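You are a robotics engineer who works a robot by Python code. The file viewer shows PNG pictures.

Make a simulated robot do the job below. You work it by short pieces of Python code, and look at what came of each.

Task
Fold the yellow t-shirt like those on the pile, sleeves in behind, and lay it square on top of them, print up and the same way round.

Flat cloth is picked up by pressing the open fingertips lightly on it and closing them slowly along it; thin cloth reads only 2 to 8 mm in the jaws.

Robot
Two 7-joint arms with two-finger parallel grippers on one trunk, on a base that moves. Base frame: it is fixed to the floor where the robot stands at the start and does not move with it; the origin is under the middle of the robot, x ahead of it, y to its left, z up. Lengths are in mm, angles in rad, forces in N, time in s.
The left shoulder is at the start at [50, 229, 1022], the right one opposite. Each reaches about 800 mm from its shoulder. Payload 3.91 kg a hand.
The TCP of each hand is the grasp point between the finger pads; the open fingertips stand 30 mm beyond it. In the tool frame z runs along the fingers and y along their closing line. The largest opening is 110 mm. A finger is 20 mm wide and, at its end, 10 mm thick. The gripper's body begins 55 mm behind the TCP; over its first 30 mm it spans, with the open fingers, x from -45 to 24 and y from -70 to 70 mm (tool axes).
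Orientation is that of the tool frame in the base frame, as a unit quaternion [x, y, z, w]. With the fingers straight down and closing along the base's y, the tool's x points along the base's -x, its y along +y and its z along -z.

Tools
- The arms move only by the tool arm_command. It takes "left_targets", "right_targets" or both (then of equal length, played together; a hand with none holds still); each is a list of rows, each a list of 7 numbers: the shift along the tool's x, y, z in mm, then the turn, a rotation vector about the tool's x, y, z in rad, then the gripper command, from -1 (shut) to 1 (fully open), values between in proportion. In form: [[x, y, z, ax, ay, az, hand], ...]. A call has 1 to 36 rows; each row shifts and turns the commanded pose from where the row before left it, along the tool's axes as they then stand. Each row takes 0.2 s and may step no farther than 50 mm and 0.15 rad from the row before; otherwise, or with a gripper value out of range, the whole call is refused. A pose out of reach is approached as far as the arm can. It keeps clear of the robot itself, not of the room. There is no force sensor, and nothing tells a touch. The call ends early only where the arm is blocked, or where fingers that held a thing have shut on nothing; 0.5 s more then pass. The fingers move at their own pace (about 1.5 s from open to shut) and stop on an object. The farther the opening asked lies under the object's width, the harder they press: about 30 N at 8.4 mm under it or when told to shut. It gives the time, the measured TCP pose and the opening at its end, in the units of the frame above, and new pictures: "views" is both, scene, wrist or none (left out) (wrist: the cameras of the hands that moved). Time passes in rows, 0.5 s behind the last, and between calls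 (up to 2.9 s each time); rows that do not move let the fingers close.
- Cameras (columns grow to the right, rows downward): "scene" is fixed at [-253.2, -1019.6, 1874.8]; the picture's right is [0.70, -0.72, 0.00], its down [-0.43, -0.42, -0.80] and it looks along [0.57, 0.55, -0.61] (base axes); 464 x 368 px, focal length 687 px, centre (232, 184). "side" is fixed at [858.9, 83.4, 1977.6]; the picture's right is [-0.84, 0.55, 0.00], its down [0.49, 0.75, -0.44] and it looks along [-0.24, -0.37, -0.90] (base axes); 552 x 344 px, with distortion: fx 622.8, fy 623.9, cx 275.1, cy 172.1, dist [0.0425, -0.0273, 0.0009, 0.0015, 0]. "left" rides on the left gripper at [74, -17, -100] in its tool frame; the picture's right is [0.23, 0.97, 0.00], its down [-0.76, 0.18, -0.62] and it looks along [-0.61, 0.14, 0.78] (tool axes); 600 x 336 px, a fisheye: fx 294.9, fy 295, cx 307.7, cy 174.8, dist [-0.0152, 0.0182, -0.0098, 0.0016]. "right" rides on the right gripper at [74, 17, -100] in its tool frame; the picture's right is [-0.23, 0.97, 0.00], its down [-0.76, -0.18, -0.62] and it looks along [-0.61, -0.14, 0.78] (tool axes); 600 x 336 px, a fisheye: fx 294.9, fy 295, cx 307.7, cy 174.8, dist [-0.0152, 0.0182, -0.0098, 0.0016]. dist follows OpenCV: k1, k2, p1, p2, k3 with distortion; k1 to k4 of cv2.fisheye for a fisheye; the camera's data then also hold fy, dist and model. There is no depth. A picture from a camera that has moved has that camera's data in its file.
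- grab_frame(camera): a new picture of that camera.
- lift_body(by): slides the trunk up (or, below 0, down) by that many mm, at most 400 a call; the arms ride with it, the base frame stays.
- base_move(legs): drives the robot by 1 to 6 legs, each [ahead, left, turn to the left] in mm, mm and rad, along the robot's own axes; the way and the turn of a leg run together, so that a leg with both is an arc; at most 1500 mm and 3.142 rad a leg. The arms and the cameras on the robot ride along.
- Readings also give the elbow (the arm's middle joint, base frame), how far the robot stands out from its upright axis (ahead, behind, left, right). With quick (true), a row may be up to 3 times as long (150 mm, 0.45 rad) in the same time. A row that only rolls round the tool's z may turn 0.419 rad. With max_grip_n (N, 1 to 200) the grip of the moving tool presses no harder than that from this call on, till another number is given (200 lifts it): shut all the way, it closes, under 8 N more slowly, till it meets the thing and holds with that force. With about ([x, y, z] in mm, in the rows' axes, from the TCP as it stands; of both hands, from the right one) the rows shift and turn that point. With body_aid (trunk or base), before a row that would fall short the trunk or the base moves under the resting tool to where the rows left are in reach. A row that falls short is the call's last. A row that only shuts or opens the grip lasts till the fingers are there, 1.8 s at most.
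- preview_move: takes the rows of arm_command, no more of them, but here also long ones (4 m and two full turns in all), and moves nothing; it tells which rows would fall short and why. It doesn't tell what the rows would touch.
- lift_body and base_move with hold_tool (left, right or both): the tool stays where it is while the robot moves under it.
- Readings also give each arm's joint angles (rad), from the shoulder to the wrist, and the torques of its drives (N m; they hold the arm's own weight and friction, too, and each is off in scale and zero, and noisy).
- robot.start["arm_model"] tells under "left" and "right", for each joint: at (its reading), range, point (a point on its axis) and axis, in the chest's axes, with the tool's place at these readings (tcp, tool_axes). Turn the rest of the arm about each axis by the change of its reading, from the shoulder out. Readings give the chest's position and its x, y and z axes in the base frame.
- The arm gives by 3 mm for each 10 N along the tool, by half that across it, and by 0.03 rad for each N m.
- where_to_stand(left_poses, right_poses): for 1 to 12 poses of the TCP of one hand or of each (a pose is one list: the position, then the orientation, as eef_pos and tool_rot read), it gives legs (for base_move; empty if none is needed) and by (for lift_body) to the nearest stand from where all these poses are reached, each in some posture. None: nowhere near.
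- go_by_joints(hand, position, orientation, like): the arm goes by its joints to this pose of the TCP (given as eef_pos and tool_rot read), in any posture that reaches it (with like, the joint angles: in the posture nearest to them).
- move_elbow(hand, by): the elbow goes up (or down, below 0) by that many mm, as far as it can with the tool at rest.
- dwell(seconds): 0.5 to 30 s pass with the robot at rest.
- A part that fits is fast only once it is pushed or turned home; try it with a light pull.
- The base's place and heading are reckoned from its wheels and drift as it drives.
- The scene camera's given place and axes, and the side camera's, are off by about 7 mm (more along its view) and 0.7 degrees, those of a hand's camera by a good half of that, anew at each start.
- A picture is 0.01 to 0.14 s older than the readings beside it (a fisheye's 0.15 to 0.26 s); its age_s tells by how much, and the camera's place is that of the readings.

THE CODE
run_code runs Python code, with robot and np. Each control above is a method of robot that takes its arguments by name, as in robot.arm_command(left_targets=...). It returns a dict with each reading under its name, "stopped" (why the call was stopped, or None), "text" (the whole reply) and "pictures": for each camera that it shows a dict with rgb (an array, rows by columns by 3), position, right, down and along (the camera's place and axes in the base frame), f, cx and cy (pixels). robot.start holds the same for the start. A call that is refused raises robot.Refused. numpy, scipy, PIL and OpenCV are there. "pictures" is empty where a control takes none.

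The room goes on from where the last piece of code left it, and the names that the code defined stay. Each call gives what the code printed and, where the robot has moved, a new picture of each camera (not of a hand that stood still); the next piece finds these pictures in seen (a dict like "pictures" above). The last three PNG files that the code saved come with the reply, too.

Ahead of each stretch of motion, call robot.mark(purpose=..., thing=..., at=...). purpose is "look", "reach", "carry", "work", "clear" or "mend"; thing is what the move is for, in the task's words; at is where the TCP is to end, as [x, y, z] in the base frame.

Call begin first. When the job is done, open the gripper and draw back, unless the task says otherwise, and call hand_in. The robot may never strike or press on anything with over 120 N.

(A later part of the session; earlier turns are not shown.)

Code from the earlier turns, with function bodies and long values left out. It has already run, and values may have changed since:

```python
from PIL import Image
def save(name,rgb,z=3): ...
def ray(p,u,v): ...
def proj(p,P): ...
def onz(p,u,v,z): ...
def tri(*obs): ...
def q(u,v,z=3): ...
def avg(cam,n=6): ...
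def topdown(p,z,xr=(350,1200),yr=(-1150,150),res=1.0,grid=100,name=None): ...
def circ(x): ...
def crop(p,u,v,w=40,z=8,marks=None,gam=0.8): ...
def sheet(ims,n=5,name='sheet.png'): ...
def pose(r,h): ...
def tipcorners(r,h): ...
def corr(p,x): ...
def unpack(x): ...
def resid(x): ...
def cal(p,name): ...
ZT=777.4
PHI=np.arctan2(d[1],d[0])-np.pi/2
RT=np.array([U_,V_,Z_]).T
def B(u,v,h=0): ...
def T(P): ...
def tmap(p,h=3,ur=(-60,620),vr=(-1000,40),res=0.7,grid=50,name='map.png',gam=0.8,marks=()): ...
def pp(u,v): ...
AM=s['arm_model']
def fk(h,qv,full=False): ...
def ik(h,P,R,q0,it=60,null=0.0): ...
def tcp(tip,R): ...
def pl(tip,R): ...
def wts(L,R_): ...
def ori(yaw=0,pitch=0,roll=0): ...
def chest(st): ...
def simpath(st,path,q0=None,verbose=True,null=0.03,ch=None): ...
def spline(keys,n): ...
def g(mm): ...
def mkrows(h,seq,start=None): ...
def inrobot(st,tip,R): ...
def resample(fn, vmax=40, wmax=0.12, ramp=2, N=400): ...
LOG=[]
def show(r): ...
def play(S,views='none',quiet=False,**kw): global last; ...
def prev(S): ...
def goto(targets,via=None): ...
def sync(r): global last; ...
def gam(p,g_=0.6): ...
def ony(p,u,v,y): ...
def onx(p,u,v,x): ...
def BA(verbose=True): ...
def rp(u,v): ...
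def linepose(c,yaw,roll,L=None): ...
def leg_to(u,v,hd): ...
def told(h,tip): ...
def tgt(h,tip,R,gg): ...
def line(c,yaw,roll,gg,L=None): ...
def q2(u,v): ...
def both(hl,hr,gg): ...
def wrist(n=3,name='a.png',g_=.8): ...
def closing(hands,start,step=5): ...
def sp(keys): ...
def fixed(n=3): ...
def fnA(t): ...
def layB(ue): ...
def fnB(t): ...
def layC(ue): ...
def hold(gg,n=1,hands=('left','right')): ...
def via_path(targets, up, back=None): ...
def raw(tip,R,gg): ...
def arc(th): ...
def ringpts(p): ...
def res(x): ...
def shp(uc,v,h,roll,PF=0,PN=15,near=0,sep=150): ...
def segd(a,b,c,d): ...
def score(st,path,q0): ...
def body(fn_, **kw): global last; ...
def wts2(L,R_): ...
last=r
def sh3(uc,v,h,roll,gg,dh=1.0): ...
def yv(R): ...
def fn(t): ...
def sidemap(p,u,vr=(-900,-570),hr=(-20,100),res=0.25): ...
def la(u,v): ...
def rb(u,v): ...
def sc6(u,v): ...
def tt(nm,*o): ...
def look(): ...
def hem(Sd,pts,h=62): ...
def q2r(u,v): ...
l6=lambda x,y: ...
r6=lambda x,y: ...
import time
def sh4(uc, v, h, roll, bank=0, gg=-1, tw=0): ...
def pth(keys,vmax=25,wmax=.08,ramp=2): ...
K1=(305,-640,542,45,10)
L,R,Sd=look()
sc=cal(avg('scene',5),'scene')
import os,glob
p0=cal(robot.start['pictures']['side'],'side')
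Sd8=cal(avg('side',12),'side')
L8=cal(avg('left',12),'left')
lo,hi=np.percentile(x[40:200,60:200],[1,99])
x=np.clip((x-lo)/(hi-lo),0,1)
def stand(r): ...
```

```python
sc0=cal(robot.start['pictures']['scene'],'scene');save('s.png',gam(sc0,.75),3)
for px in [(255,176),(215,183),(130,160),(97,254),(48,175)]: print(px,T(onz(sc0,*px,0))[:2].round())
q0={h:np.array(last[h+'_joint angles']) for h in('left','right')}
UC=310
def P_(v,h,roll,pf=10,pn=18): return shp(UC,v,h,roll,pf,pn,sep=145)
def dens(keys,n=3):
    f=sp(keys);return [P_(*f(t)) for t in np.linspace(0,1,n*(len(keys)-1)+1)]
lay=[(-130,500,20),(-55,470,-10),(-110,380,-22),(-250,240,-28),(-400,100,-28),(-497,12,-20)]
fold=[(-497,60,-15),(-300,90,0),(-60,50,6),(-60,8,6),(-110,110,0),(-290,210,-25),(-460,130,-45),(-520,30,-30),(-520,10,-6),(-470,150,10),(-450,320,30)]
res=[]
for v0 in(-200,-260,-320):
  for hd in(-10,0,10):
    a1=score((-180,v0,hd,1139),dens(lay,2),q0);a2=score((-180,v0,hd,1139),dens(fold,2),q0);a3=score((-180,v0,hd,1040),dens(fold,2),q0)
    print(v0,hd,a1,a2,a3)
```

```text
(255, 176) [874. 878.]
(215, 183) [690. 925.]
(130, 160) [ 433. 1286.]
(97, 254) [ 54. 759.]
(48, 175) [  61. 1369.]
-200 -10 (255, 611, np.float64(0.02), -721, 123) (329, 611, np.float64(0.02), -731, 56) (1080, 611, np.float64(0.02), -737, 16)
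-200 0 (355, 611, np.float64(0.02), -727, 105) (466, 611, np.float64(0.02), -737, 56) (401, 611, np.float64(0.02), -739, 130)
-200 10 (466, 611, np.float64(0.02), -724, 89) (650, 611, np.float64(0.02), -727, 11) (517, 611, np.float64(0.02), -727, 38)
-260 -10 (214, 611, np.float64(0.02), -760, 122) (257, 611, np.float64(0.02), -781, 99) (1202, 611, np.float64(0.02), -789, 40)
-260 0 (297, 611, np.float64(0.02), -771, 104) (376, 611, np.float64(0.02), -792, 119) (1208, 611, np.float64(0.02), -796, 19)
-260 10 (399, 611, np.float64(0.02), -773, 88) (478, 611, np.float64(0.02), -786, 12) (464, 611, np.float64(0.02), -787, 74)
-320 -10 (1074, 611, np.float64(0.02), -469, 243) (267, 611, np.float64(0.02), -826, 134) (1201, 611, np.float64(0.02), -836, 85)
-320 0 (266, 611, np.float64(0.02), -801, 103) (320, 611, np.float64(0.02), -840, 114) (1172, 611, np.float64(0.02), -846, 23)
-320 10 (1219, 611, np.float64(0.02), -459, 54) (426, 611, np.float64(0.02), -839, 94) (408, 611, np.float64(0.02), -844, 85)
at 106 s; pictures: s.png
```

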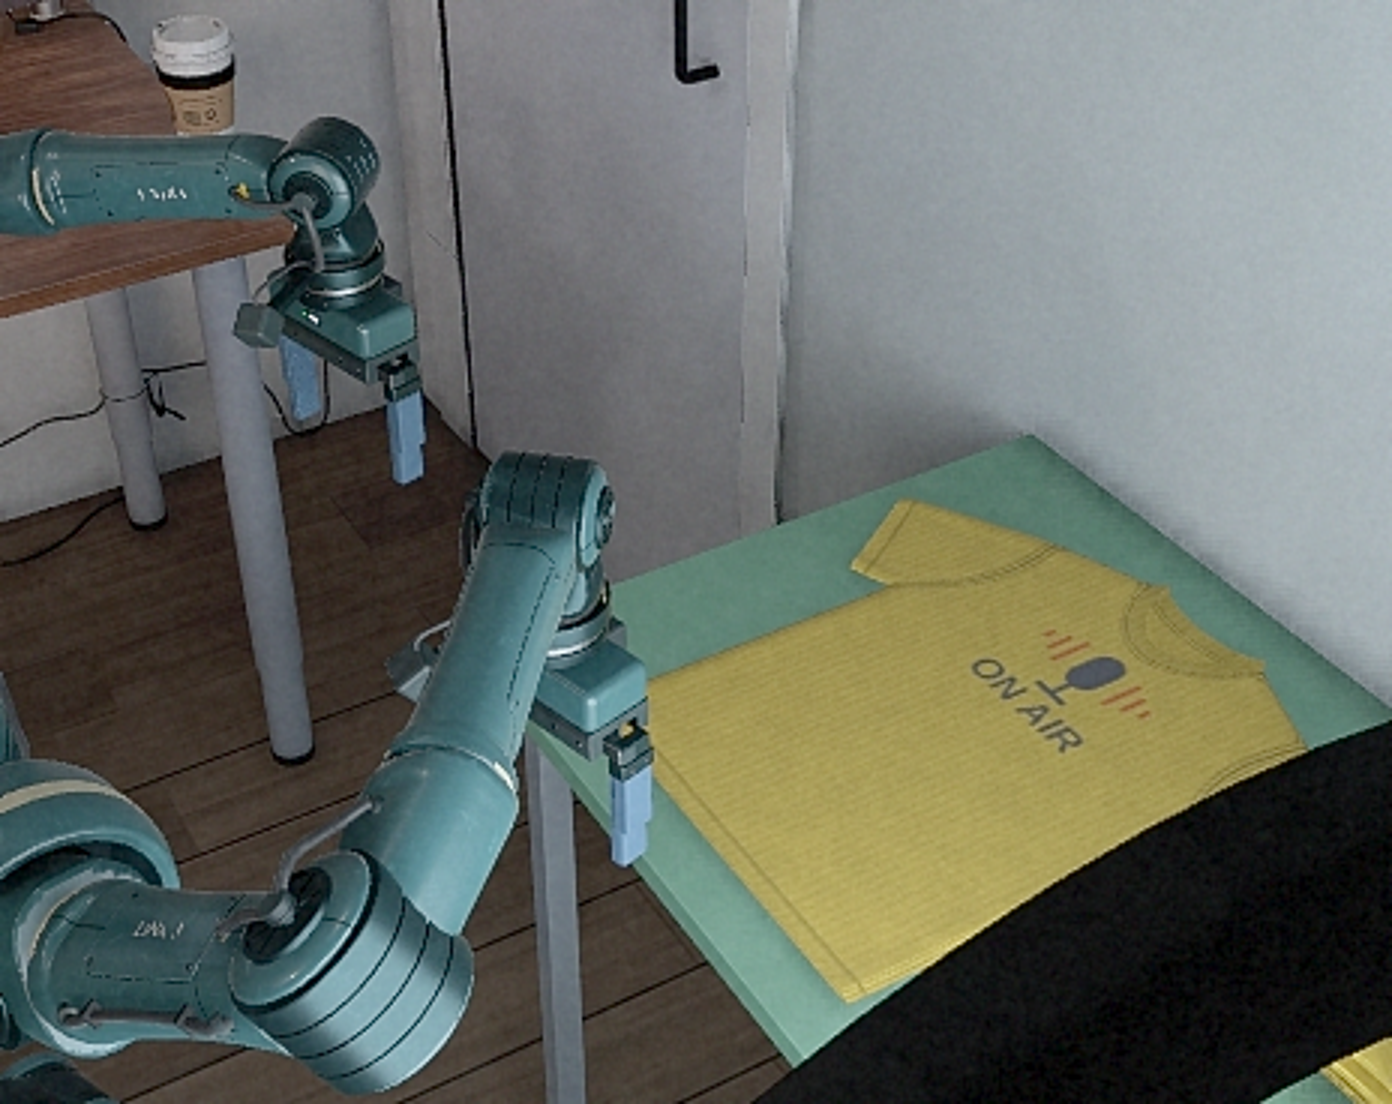

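```python
print(simpath((-180,-260,-10,1139),dens(lay,1),q0)[0])
print(simpath((-180,-260,-10,1139),dens(fold,1),q0)[0])
Pc,Rc=chest((-180,-260,-10,1139))
for h in q0:
    P,_,pts_,_=fk(h,q0[h],True);print(h,[T(Rc@x+Pc).round() for x in pts_],np.linalg.norm(P-pts_[5]))
```

```text
l [ 382 -130  500] e0/0.00 x554 q[ 2.3  0.6 -1.7  1.  -1.   1.8  0.7] el[132  80 539] | r [ 238 -130  500] e148/0.29 x605 q[ 2.5 -0.4 -1.7  0.4 -1.1  2.  -2.4] el[  15 -391  588] | 
l [382 -55 470] e0/0.00 x544 q[ 2.4  0.6 -1.9  1.1 -1.3  1.9  0.6] el[125  68 555] | r [238 -55 470] e120/0.21 x601 q[ 2.4 -0.4 -1.5  0.5 -1.   1.6 -2.1] el[  33 -394  574] | 
l [ 382 -110  380] e0/0.00 x509 q[ 2.3  0.5 -2.   1.3 -1.3  1.8  0.8] el[151  35 540] | r [ 238 -110  380] e0/0.00 x504 q[ 2.2 -0.1 -1.6  1.3 -1.1  1.2 -1.7] el[  74 -473  552] | 
l [ 382 -250  240] e0/0.00 x538 q[ 2.   0.  -2.   1.1 -1.4  1.7  1.1] el[192 -96 477] | r [ 238 -250  240] e0/0.00 x375 q[ 2.1  0.3 -1.9  2.  -1.4  0.8 -1.6] el[  77 -625  496] | 
l [ 382 -400  100] e142/0.23 x611 q[ 1.5 -0.4 -2.   0.1 -1.7  1.7  0.8] el[ 160 -222  321] | r [ 238 -400  100] e0/0.00 x349 q[ 1.8  0.7 -2.1  2.1 -1.7  0.6 -1.9] el[  26 -730  412] | 
l [ 382 -497   12] e215/0.31 x611 q[ 1.3 -0.4 -1.9  0.1 -1.7  1.5  1. ] el[ 152 -221  284] | r [ 238 -497   12] e0/0.00 x380 q[ 1.7  0.9 -2.2  1.9 -1.8  0.5 -2.1] el[  -1 -755  372] | 
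215.39252597268202
l [ 382 -497   60] e193/0.30 x611 q[ 1.4 -0.4 -2.1  0.1 -1.4  1.5  0.9] el[ 158 -221  309] | r [ 238 -497   60] e0/0.00 x359 q[ 1.8  0.9 -2.2  2.  -1.8  0.7 -2.1] el[  -3 -753  403] | 
l [ 382 -300   90] e981/1.72 x611 q[-0.8 -0.4 -0.9  0.1 -0.7  1.  -3. ] el[-310 -137  163] | r [ 238 -300   90] e0/0.00 x396 q[ 1.8  0.1 -2.   1.9 -1.8  1.1 -1.5] el[ 124 -569  426] | 
l [382 -60  50] e285/3.05 x607 q[ 1.2  0.1 -0.8  0.4 -0.7  1.9 -2.9] el[205 -67 271] | r [238 -60  50] e148/0.24 x561 q[ 1.3 -0.4 -1.7  0.9 -2.2  1.6 -1.7] el[ 115 -409  275] | 
l [382 -60   8] e2/2.55 x471 q[ 1.6  0.9 -2.1  1.5 -1.4  0.9 -3. ] el[159 141 368] | r [238 -60   8] e157/0.25 x569 q[ 1.1 -0.4 -1.7  0.9 -2.3  1.5 -1.8] el[ 101 -406  238] | 
l [ 382 -110  110] e1/2.25 x440 q[ 1.8  0.8 -2.   1.7 -1.6  1.2 -3. ] el[169 120 410] | r [ 238 -110  110] e7/0.01 x515 q[ 1.5 -0.4 -1.6  1.3 -2.   1.5 -1.6] el[ 127 -411  334] | 
l [ 382 -290  210] e1/2.21 x553 q[ 1.8 -0.  -1.8  1.  -1.6  1.8 -3. ] el[ 203 -118  429] | r [ 238 -290  210] e0/0.00 x361 q[ 1.5  0.5 -1.3  2.  -1.8  1.3 -1.7] el[  90 -662  339] | 
l [ 382 -460  130] e253/2.66 x611 q[ 1.4 -0.4 -2.4  0.2 -1.9  1.8 -3. ] el[ 160 -218  305] | r [ 238 -460  130] e0/0.00 x368 q[ 1.1  1.1 -1.2  2.  -1.4  0.8 -2.5] el[ -76 -781  290] | 
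l [ 382 -520   30] e300/2.60 x611 q[ 1.3 -0.4 -2.3  0.1 -1.8  1.6 -3. ] el[ 147 -217  264] | r [ 238 -520   30] e0/0.00 x394 q[ 1.   1.1 -1.4  1.9 -1.6  0.8 -2.6] el[ -79 -779  278] | 
l [ 382 -520   10] e1243/2.37 x611 q[-1.1 -0.4 -2.2  0.1 -1.7  1.2 -3. ] el[-369 -127  252] | r [ 238 -520   10] e0/0.00 x372 q[ 1.1  0.9 -1.5  2.  -2.1  1.1 -2.2] el[ -32 -758  275] | 
l [ 382 -470  150] e1198/2.66 x611 q[-1.1 -0.4 -2.2  0.1 -1.6  1.3 -3. ] el[-369 -127  252] | r [ 238 -470  150] e0/0.00 x345 q[ 1.5  0.7 -1.5  2.1 -2.   1.7 -2. ] el[  52 -709  334] | 
l [ 382 -450  320] e1027/2.53 x611 q[-1.1 -0.4 -1.7  0.1 -1.1  2.  -3. ] el[-365 -131  245] | r [ 238 -450  320] e0/0.00 x397 q[ 2.   0.4 -1.6  1.9 -1.6  2.  -2. ] el[  78 -632  487] | 
1243.2318153798435
left [array([-102., -107.,  362.]), array([-91., -43., 362.]), array([-19., -23., 416.]), array([153.,   6., 548.]), array([215., -50., 598.]), array([ 323., -199.,  687.]), array([ 342., -234.,  649.])] 190.00223474377015
right [array([-159., -431.,  362.]), array([-171., -494.,  362.]), array([-125., -493.,  443.]), array([ -12., -472.,  628.]), array([  45., -399.,  661.]), array([ 154., -230.,  692.]), array([ 179., -263.,  656.])] 190.00052734170384
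at 106 s; pictures: none, as the robot has not moved
```

```python
def axs(psi):
    a=np.radians(psi);return np.array([np.sin(a),-np.cos(a)]),np.array([np.cos(a),np.sin(a)])   # along (hem->neck), across (near->far)
def gp(c,psi,h,roll,pf,pn,sep=145,bank=0):
    al,ac=axs(psi);c=np.array(c,float)
    return {'left':((*(c+ac*sep/2),h-bank/2),ori(180+psi,-pf,-roll)),'right':((*(c-ac*sep/2),h+bank/2),ori(psi,pn,roll))}
qn={'left':np.array([1.8,0.3,-2.1,1.1,-1.4,1.2,1.1]),'right':np.array([1.8,0,-2.,1.5,-1.7,1.,-1.9])}
def sc1(st,steps):
    return score(st,[steps[0]]*2+steps,qn) if 0 else score2(st,steps)
def score2(st,path,q0=qn,full=False):
    Pc,Rc=chest(st);qs={h:np.array(q0[h],float) for h in q0};ext=0;mar=9;elv=0;dd=999;err=0
    for i,step in enumerate(path):
        pt={}
        for h,(tip,R_) in step.items():
            qv,ep,er=ik(h,Rc.T@(tcp(tip,R_)-Pc),Rc.T@R_,qs[h],null=0.03,it=60 if i==0 else 25);qs[h]=qv;err=max(err,ep,er*100)
            P,_,pts_,_=fk(h,qv,True);pt[h]=(pts_,P);lo,hi=np.array(AM[h]['range']).T
            m=np.minimum(qv-lo,hi-qv);m[3]=9;mar=min(mar,m.min());ext=max(ext,np.linalg.norm(pts_[5]-pts_[1]))
        if 'right' in pt: elv=min(elv,T(Rc@pt['right'][0][3]+Pc)[1])
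        if len(pt)==2:
            a,b=pt['left'][0],pt['right'][0];dd=min(dd,segd(a[3],a[5],b[3],b[5]))
    return round(err),round(ext),round(float(mar),2),round(elv),round(dd)
print('ref',score2((-183,-472,-18.8,1032),[gp((382,-520),0,8,-6,14,21)]),score2((-183,-472,-18.8,1139),[gp((305,-640),0,540,45,14,21)]))
for psi,hc in((15,(255,-60)),(25,(200,-75)),(35,(150,-90))):
    al,ac=axs(psi);hc=np.array(hc,float)
    print('psi',psi)
    for st in[(-183,-472),(-190,-400)]:
        for hd in(15,22,29,36):
            print('  hem',st,hd,[score2((*st,hd,z),[gp(hc+al*15,psi,8,6,pf,pn)]) for z in(1040,1139) for pf,pn in((5,15),(14,24))])
        for hd in(-19,-10,-2,6):
            print('  neck',st,hd,[score2((*st,hd,z),[gp(hc+al*480,psi,8,-6,pf,pn),gp(hc+al*480,psi,25,-30,pf,pn)]) for z in(1040,1139) for pf,pn in((14,24),)])
```

```text
ref (0, 538, 0.4, -787, 146) (0, 552, 0.04, -716, 153)
psi 15
  hem (-183, -472) 15 [(222, 600, 0.02, -479, 175), (186, 585, 0.02, -479, 149), (259, 606, 0.02, -483, 208), (237, 599, 0.02, -484, 185)]
  hem (-183, -472) 22 [(130, 594, 0.02, -437, 113), (110, 581, 0.02, -437, 108), (196, 607, 0.02, -442, 151), (143, 593, 0.02, -443, 133)]
  hem (-183, -472) 29 [(32, 594, 0.02, -395, 49), (20, 568, 0.02, -395, 74), (68, 608, 0.02, -401, 65), (49, 585, 0.02, -401, 89)]
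  hem (-183, -472) 36 [(14, 607, 0.13, -375, 20), (0, 589, 0.12, -373, 50), (25, 611, 0.07, -366, 33), (0, 604, 0.06, -364, 62)]
  neck (-183, -472) -19 [(0, 602, 0.3, -878, 156), (7, 611, 0.14, -862, 139)]
  neck (-183, -472) -10 [(33, 611, 0.02, -895, 152), (45, 607, 0.13, -874, 159)]
  neck (-183, -472) -2 [(112, 611, 0.02, -904, 142), (113, 611, 0.02, -877, 152)]
  neck (-183, -472) 6 [(178, 611, 0.02, -911, 211), (192, 611, 0.02, -879, 209)]
  hem (-190, -400) 15 [(49, 562, 0.02, -407, 110), (38, 544, 0.02, -407, 120), (71, 576, 0.02, -410, 124), (55, 562, 0.02, -411, 133)]
  hem (-190, -400) 22 [(0, 551, 0.06, -374, 91), (0, 524, 0.05, -373, 113), (0, 566, 0.02, -367, 99), (0, 543, 0.02, -367, 121)]
  hem (-190, -400) 29 [(0, 579, 0.21, -366, 71), (0, 546, 0.19, -361, 98), (0, 594, 0.16, -353, 75), (0, 562, 0.13, -347, 106)]
  hem (-190, -400) 36 [(0, 608, 0.18, -355, 35), (0, 574, 0.33, -348, 78), (11, 611, 0.05, -340, 38), (0, 590, 0.27, -331, 84)]
  neck (-190, -400) -19 [(37, 611, 0.04, -841, 143), (54, 607, 0.14, -826, 154)]
  neck (-190, -400) -10 [(96, 611, 0.02, -859, 152), (106, 611, 0.02, -843, 151)]
  neck (-190, -400) -2 [(170, 611, 0.02, -870, 216), (180, 611, 0.02, -850, 213)]
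  neck (-190, -400) 6 [(247, 611, 0.02, -877, 278), (262, 611, 0.02, -850, 275)]
psi 25
  hem (-183, -472) 15 [(128, 566, 0.02, -479, 147), (112, 549, 0.02, -479, 140), (150, 579, 0.02, -484, 166), (129, 565, 0.02, -485, 158)]
  hem (-183, -472) 22 [(52, 557, 0.02, -437, 119), (40, 539, 0.02, -437, 127), (72, 572, 0.02, -442, 133), (55, 556, 0.02, -443, 140)]
  hem (-183, -472) 29 [(0, 538, 0.04, -402, 104), (0, 519, 0.04, -401, 122), (0, 554, 0.02, -397, 111), (0, 538, 0.02, -398, 131)]
  hem (-183, -472) 36 [(0, 565, 0.2, -389, 86), (0, 531, 0.17, -386, 110), (0, 580, 0.15, -377, 92), (0, 548, 0.12, -372, 117)]
  neck (-183, -472) -19 [(10, 611, 0.09, -852, 146), (25, 611, 0.02, -833, 150)]
  neck (-183, -472) -10 [(46, 607, 0.17, -876, 152), (57, 611, 0.05, -860, 151)]
  neck (-183, -472) -2 [(93, 611, 0.02, -891, 149), (102, 611, 0.02, -874, 148)]
  neck (-183, -472) 6 [(164, 611, 0.02, -900, 213), (175, 611, 0.02, -879, 210)]
  hem (-190, -400) 15 [(0, 513, 0.02, -407, 147), (0, 492, 0.02, -407, 158), (6, 531, 0.02, -409, 153), (1, 512, 0.02, -409, 164)]
  hem (-190, -400) 22 [(0, 492, 0.13, -391, 139), (0, 471, 0.11, -388, 152), (0, 510, 0.07, -378, 145), (0, 493, 0.05, -373, 158)]
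  hem (-190, -400) 29 [(0, 520, 0.26, -378, 128), (0, 487, 0.23, -372, 144), (0, 536, 0.21, -362, 133), (0, 506, 0.17, -355, 150)]
  hem (-190, -400) 36 [(0, 549, 0.4, -363, 114), (0, 516, 0.35, -355, 133), (0, 564, 0.34, -345, 117), (0, 533, 0.29, -334, 138)]
  neck (-190, -400) -19 [(55, 607, 0.02, -809, 157), (65, 611, 0.02, -785, 159)]
  neck (-190, -400) -10 [(89, 611, 0.02, -838, 151), (100, 611, 0.02, -821, 156)]
  neck (-190, -400) -2 [(151, 611, 0.02, -852, 212), (161, 611, 0.02, -841, 209)]
  neck (-190, -400) 6 [(227, 611, 0.02, -861, 281), (240, 611, 0.02, -851, 276)]
psi 35
  hem (-183, -472) 15 [(77, 531, 0.02, -479, 152), (62, 510, 0.02, -479, 153), (86, 547, 0.02, -484, 164), (65, 529, 0.02, -485, 164)]
  hem (-183, -472) 22 [(13, 517, 0.02, -437, 149), (7, 495, 0.02, -437, 158), (19, 534, 0.02, -441, 154), (10, 515, 0.02, -441, 165)]
  hem (-183, -472) 29 [(0, 496, 0.09, -412, 144), (0, 475, 0.08, -411, 156), (0, 514, 0.04, -401, 149), (0, 496, 0.02, -397, 162)]
  hem (-183, -472) 36 [(0, 510, 0.23, -396, 134), (0, 478, 0.2, -392, 148), (0, 527, 0.17, -382, 139), (0, 496, 0.14, -376, 154)]
  neck (-183, -472) -19 [(22, 611, 0.02, -792, 155), (41, 611, 0.02, -778, 158)]
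  neck (-183, -472) -10 [(57, 607, 0.02, -830, 156), (67, 611, 0.02, -807, 158)]
  neck (-183, -472) -2 [(85, 611, 0.02, -857, 152), (97, 611, 0.02, -838, 156)]
  neck (-183, -472) 6 [(140, 611, 0.02, -871, 200), (150, 611, 0.02, -859, 196)]
  hem (-190, -400) 15 [(0, 468, 0.05, -416, 172), (0, 444, 0.04, -414, 177), (0, 487, 0.02, -408, 175), (0, 467, 0.02, -408, 180)]
  hem (-190, -400) 22 [(0, 448, 0.16, -401, 168), (0, 425, 0.14, -397, 174), (0, 468, 0.1, -385, 171), (0, 449, 0.08, -379, 178)]
  hem (-190, -400) 29 [(0, 464, 0.28, -384, 162), (0, 433, 0.25, -378, 170), (0, 482, 0.22, -366, 165), (0, 454, 0.18, -357, 174)]
  hem (-190, -400) 36 [(0, 493, 0.4, -366, 155), (0, 462, 0.35, -357, 165), (0, 510, 0.33, -344, 158), (0, 481, 0.28, -334, 167)]
  neck (-190, -400) -19 [(62, 607, 0.02, -768, 161), (70, 611, 0.02, -750, 166)]
  neck (-190, -400) -10 [(91, 611, 0.02, -788, 162), (103, 611, 0.02, -771, 166)]
  neck (-190, -400) -2 [(130, 611, 0.02, -813, 194), (141, 611, 0.02, -792, 189)]
  neck (-190, -400) 6 [(197, 611, 0.02, -833, 267), (209, 611, 0.02, -815, 262)]
at 106 s; pictures: none, as the robot has not moved
```

```python
def ok(s): return s[0]==0 and s[1]<=592 and s[2]>=.08 and s[3]>=-845 and s[4]>=128
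for psi in(12,20,28):
  for hu in(120,160,200):
    al,ac=axs(psi);hc=np.array([hu,-25-100*np.sin(np.radians(psi))])
    Hs=[];Ns=[]
    for v0 in(-400,-440,-472):
        for hd in(15,22,29):
            s=score2((-185,v0,hd,1060),[gp(hc+al*15,psi,8,6,14,24)])
            if ok(s):Hs.append((v0,hd,s))
        for hd in(-12,-19,-26):
            s=score2((-185,v0,hd,1060),[gp(hc+al*480,psi,8,-6,14,24),gp(hc+al*480,psi,25,-25,14,24)])
            if ok(s):Ns.append((v0,hd,s))
    print(psi,hc.round(),(hc+al*495).round(),'\n   H',Hs,'\n   N',Ns)
```

```text
12 [120. -46.] [ 223. -530.] 
   H [] 
   N []
12 [160. -46.] [ 263. -530.] 
   H [] 
   N []
12 [200. -46.] [ 303. -530.] 
   H [] 
   N []
20 [120. -59.] [ 289. -524.] 
   H [] 
   N []
20 [160. -59.] [ 329. -524.] 
   H [] 
   N [(-400, -26, (0, 560, 0.28, -841, 181))]
20 [200. -59.] [ 369. -524.] 
   H [(-400, 29, (0, 490, 0.13, -349, 134))] 
   N [(-400, -26, (0, 590, 0.16, -820, 174)), (-440, -26, (0, 565, 0.27, -839, 177))]
28 [120. -72.] [ 352. -509.] 
   H [] 
   N [(-440, -26, (0, 546, 0.09, -839, 182))]
28 [160. -72.] [ 392. -509.] 
   H [(-400, 29, (0, 447, 0.15, -354, 159))] 
   N []
28 [200. -72.] [ 432. -509.] 
   H [(-400, 22, (0, 469, 0.11, -387, 158)), (-400, 29, (0, 485, 0.23, -370, 151)), (-440, 29, (0, 496, 0.13, -388, 139))] 
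   N []
at 106 s; pictures: none, as the robot has not moved
```

```python
robot.mark(purpose='mend',thing='yellow t-shirt',at=[float(x) for x in B(440,-625,575)])
K2=(360,-625,549,42,-18)
S=pth([K1,K2],vmax=14,wmax=.06)
print(len(S),prev(S))
r=play(S+[S[-1]]*2)
L,R,Sd=look()
```

```text
7 every row is in reach
left tip [ 431.7 -625.9  557.1] err [-0.8 -1.  -0.8] 0.004 gap 2.1 q [ 2.22  0.12 -1.63  0.44 -0.95  1.46  0.89] tq [14.07, -0.42, 2.67, -2.45, 0.45, -0.98, -0.06] el [ 179. -335.  547.]
right tip [ 287.5 -624.9  540.6] err [-0.2  0.2  0.5] 0.007 gap 2.1 q [ 2.52 -0.26 -1.9   0.82 -1.37  1.9  -2.82] tq [10.11, 7.69, 2.25, -4.51, -0.64, 0.03, 0.07] el [ -10. -670.  598.]
t 108.0 stopped None chest [270.5, -376.7, 1138.8]
at 110 s; pictures: scene, right, left, side, a.png, c.png
```

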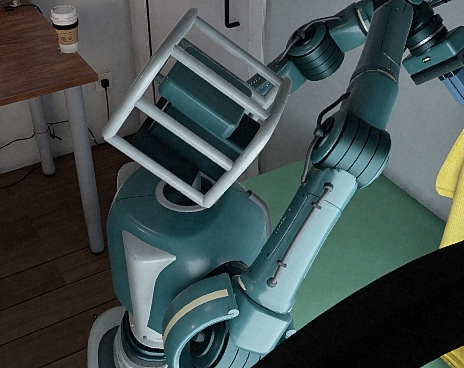

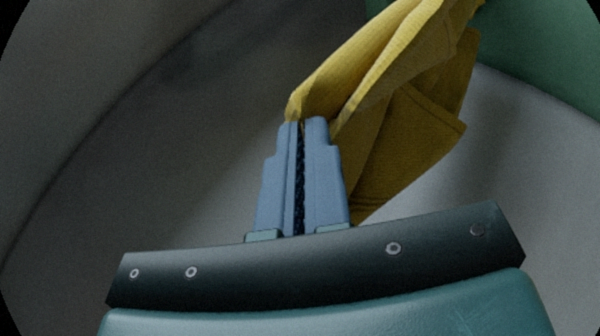

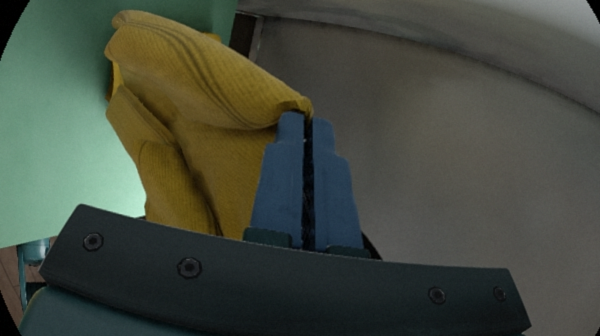

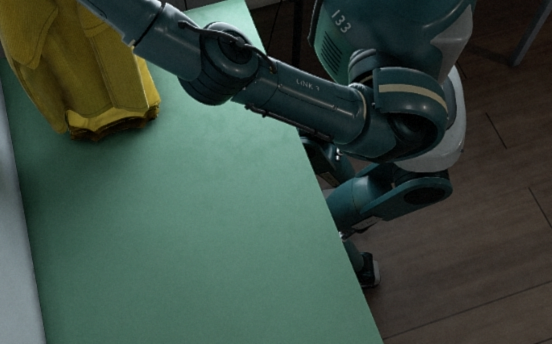

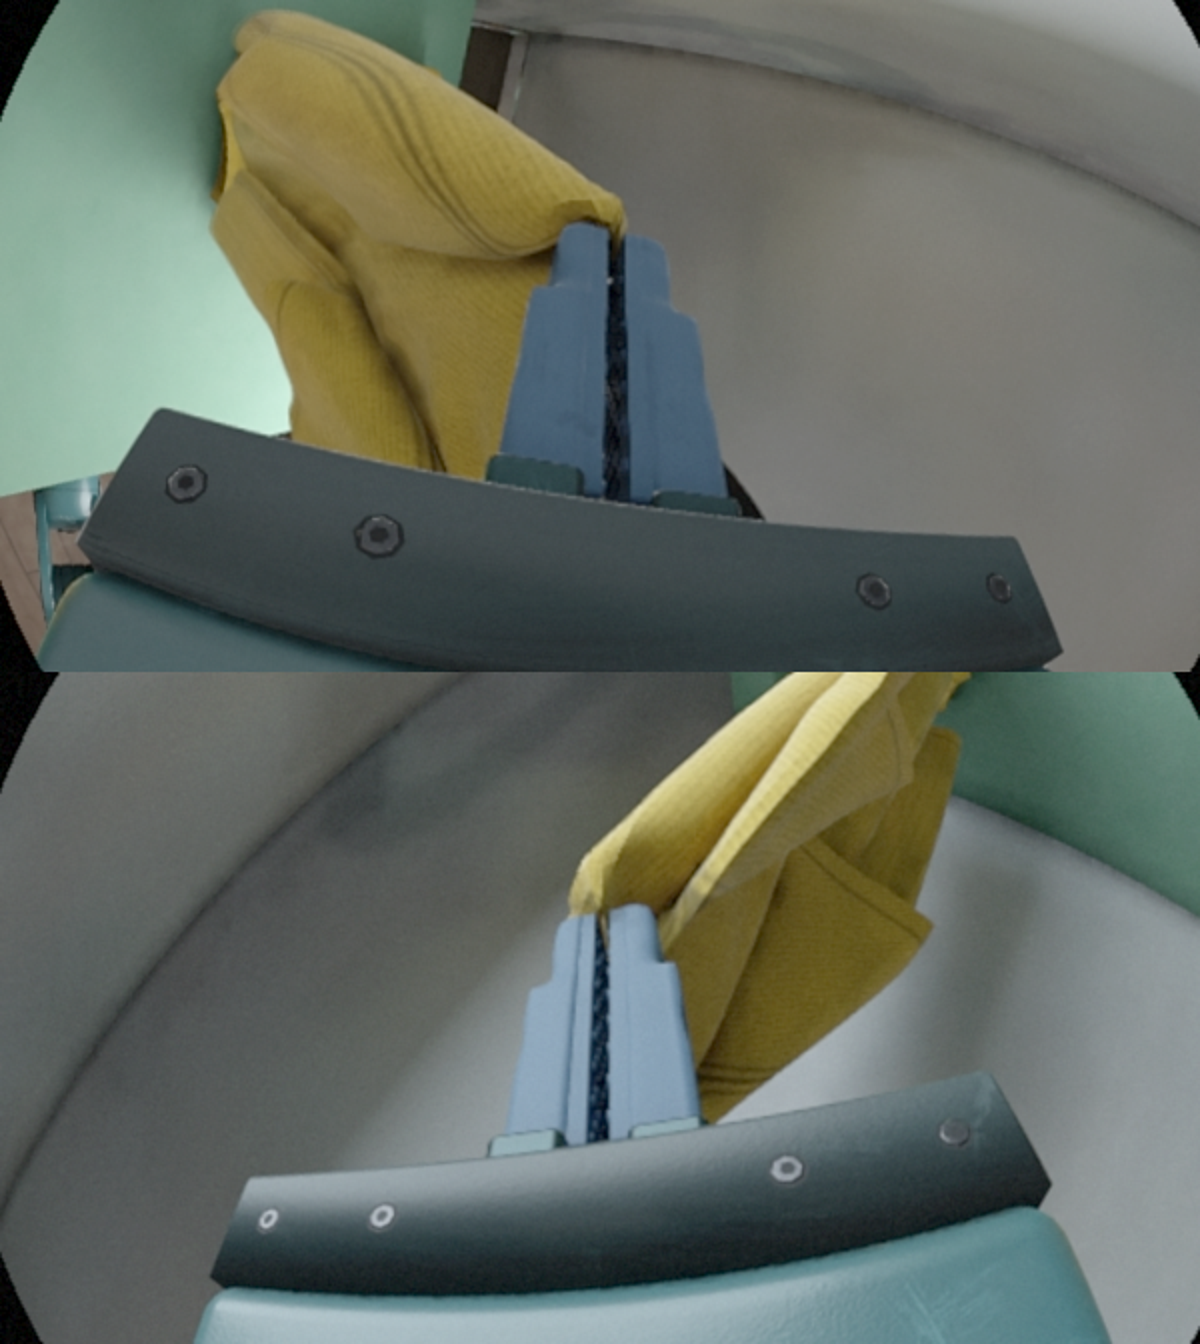

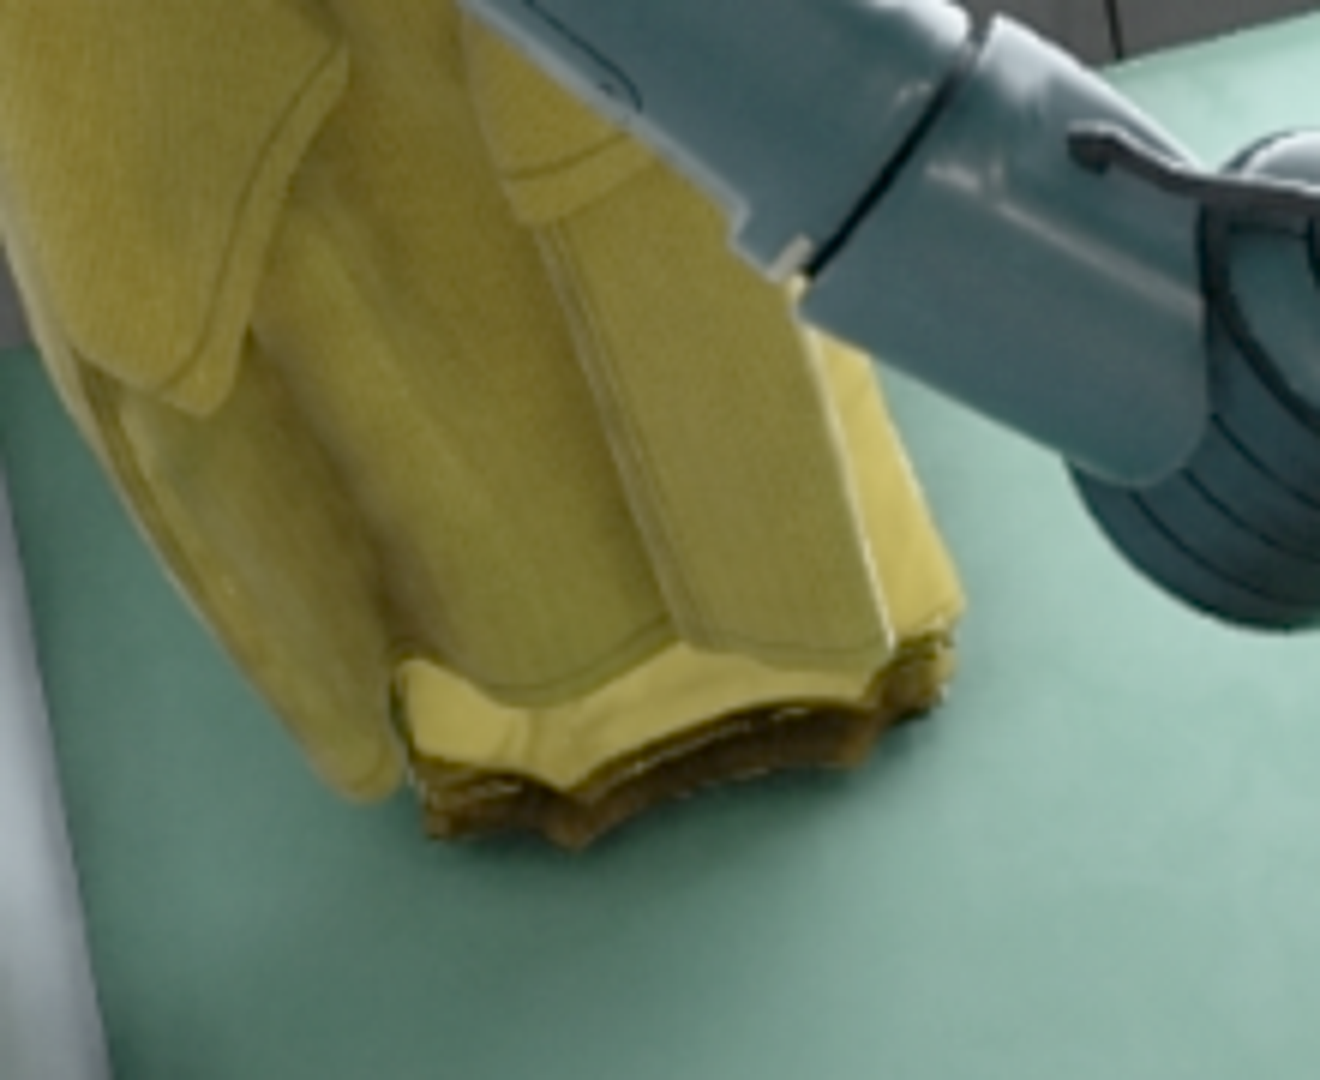

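```python
pts=[(365,800),(405,760),(392,690),(408,657),(460,682),(530,708),(600,685),(675,643),(760,668),(850,672),(890,650)]
for hh in (75,90): print(hh,[tuple(x) for x in np.array(hem(Sd,pts,h=hh)).astype(int).tolist()])
for nm,o in dict(fc=[(R,480,(738-672)/2),(Sd,*sc6(365,800))],nc=[(L,105.5,113),(Sd,*sc6(888,655))],nf=[(L,121,85),(Sd,*sc6(680,643))],sl=[(R,466,(927-672)/2),(Sd,*sc6(205,415))],sl2=[(R,402,(845-672)/2),(Sd,*sc6(345,50))]).items():
    X,e=tri(*o);print(nm,T(X).round(),e)
L8=cal(avg('left',8),'left');R8=cal(avg('right',8),'right')
Image.fromarray(gam(L8,.55)[0:240,90:330]).resize((240*5,240*5),Image.BICUBIC).save('l.png')
Image.fromarray(gam(R8,.5)[0:240,270:510]).resize((240*5,240*5),Image.BICUBIC).save('r.png')
```

```text
75 [(477, -608), (461, -619), (460, -649), (453, -660), (437, -645), (416, -626), (391, -628), (363, -637), (337, -617), (307, -606), (292, -610)]
90 [(474, -598), (458, -609), (458, -638), (450, -650), (435, -634), (414, -616), (390, -618), (362, -626), (336, -607), (307, -596), (292, -600)]
fc [ 478. -609.   76.] [1.9, 1.9]
nc [ 299. -610.   66.] [6.3, 6.3]
nf [ 360. -634.   79.] [0.6, 0.6]
sl [ 446. -563.  350.] [3.7, 3.7]
sl2 [ 380. -635.  393.] [2.4, 2.4]
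at 110 s; pictures: l.png, r.png
```

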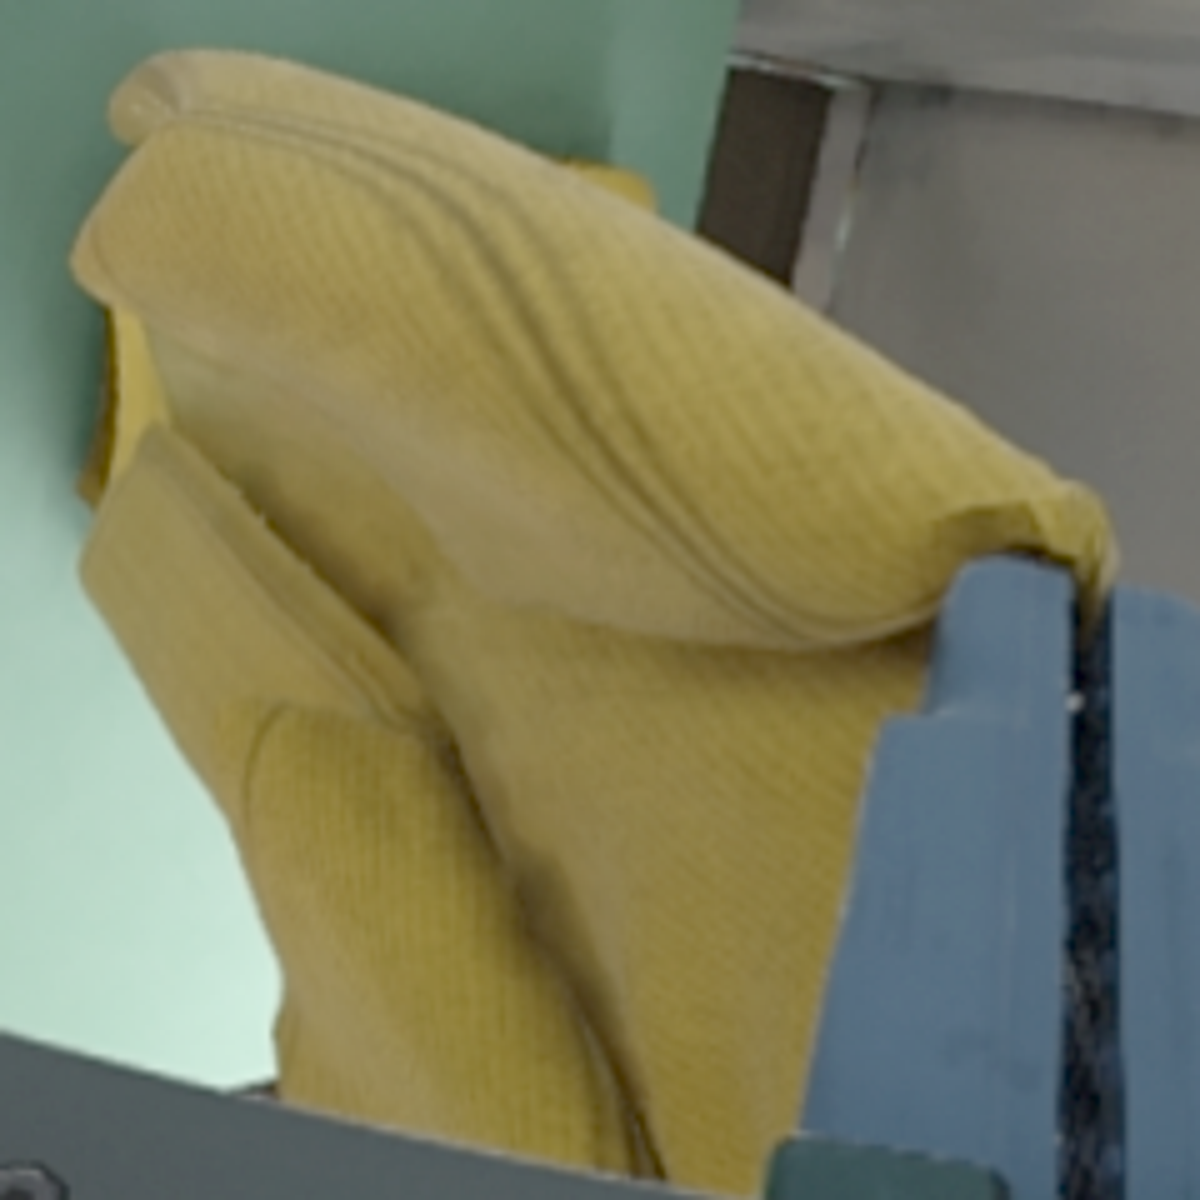

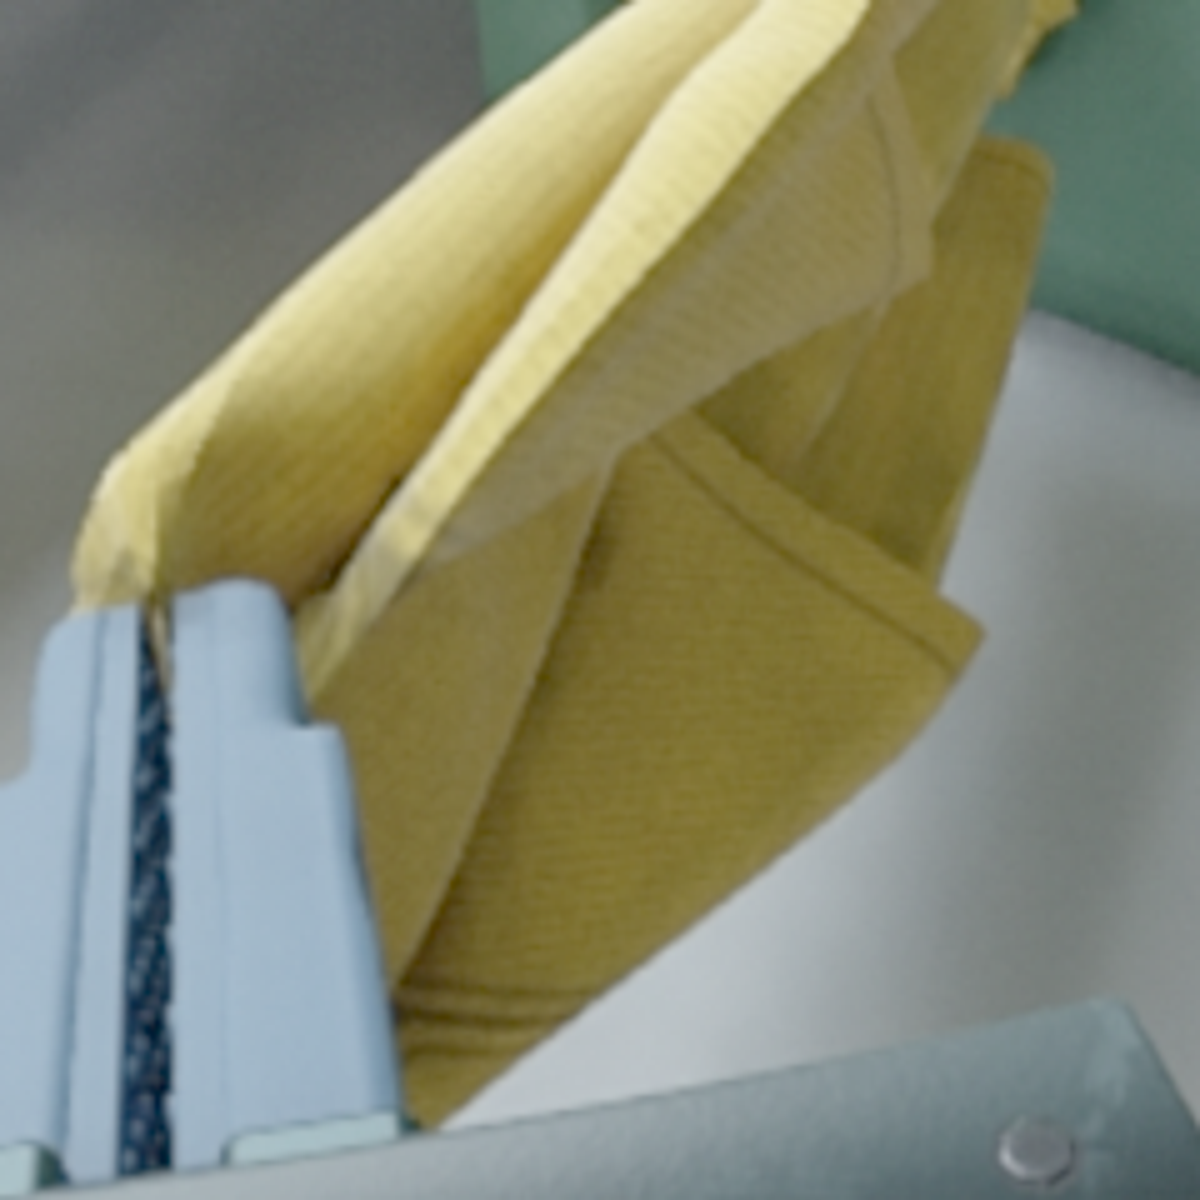

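```python
robot.mark(purpose='work',thing='yellow t-shirt',at=[float(x) for x in B(425,-672,485)])
K3=(354,-692,458,52,-16)
keys=[K2,(364,-613,541,42,-22),(362,-622,524,44,-22),(352,-652,496,48,-20),K3]
S=pth(keys,vmax=15,wmax=.06)
t_=prev(S);print(len(S),t_)
if 'every row' in t_:
    r=play(S)
    L,R,Sd=look()
```

```text
12 every row is in reach
left tip [ 425.6 -692.2  465.9] err [-1.  -0.2 -0. ] 0.006 gap 2.1 q [ 2.05  0.31 -1.64  1.   -1.02  0.97  1.14] tq [15.2, -0.83, 5.09, -3.3, 0.36, -1.11, 0.11] el [ 216. -287.  501.]
right tip [ 281.8 -691.8  451. ] err [0.2 0.2 1. ] 0.004 gap 2.4 q [ 2.5  -0.05 -2.02  1.38 -1.46  1.76 -2.55] tq [10.0, 4.83, 3.35, -5.52, -0.74, 0.45, -0.03] el [ -15. -736.  604.]
t 112.9 stopped None chest [270.4, -376.8, 1139.5]
at 113 s; pictures: scene, right, left, side, a.png, c.png
```

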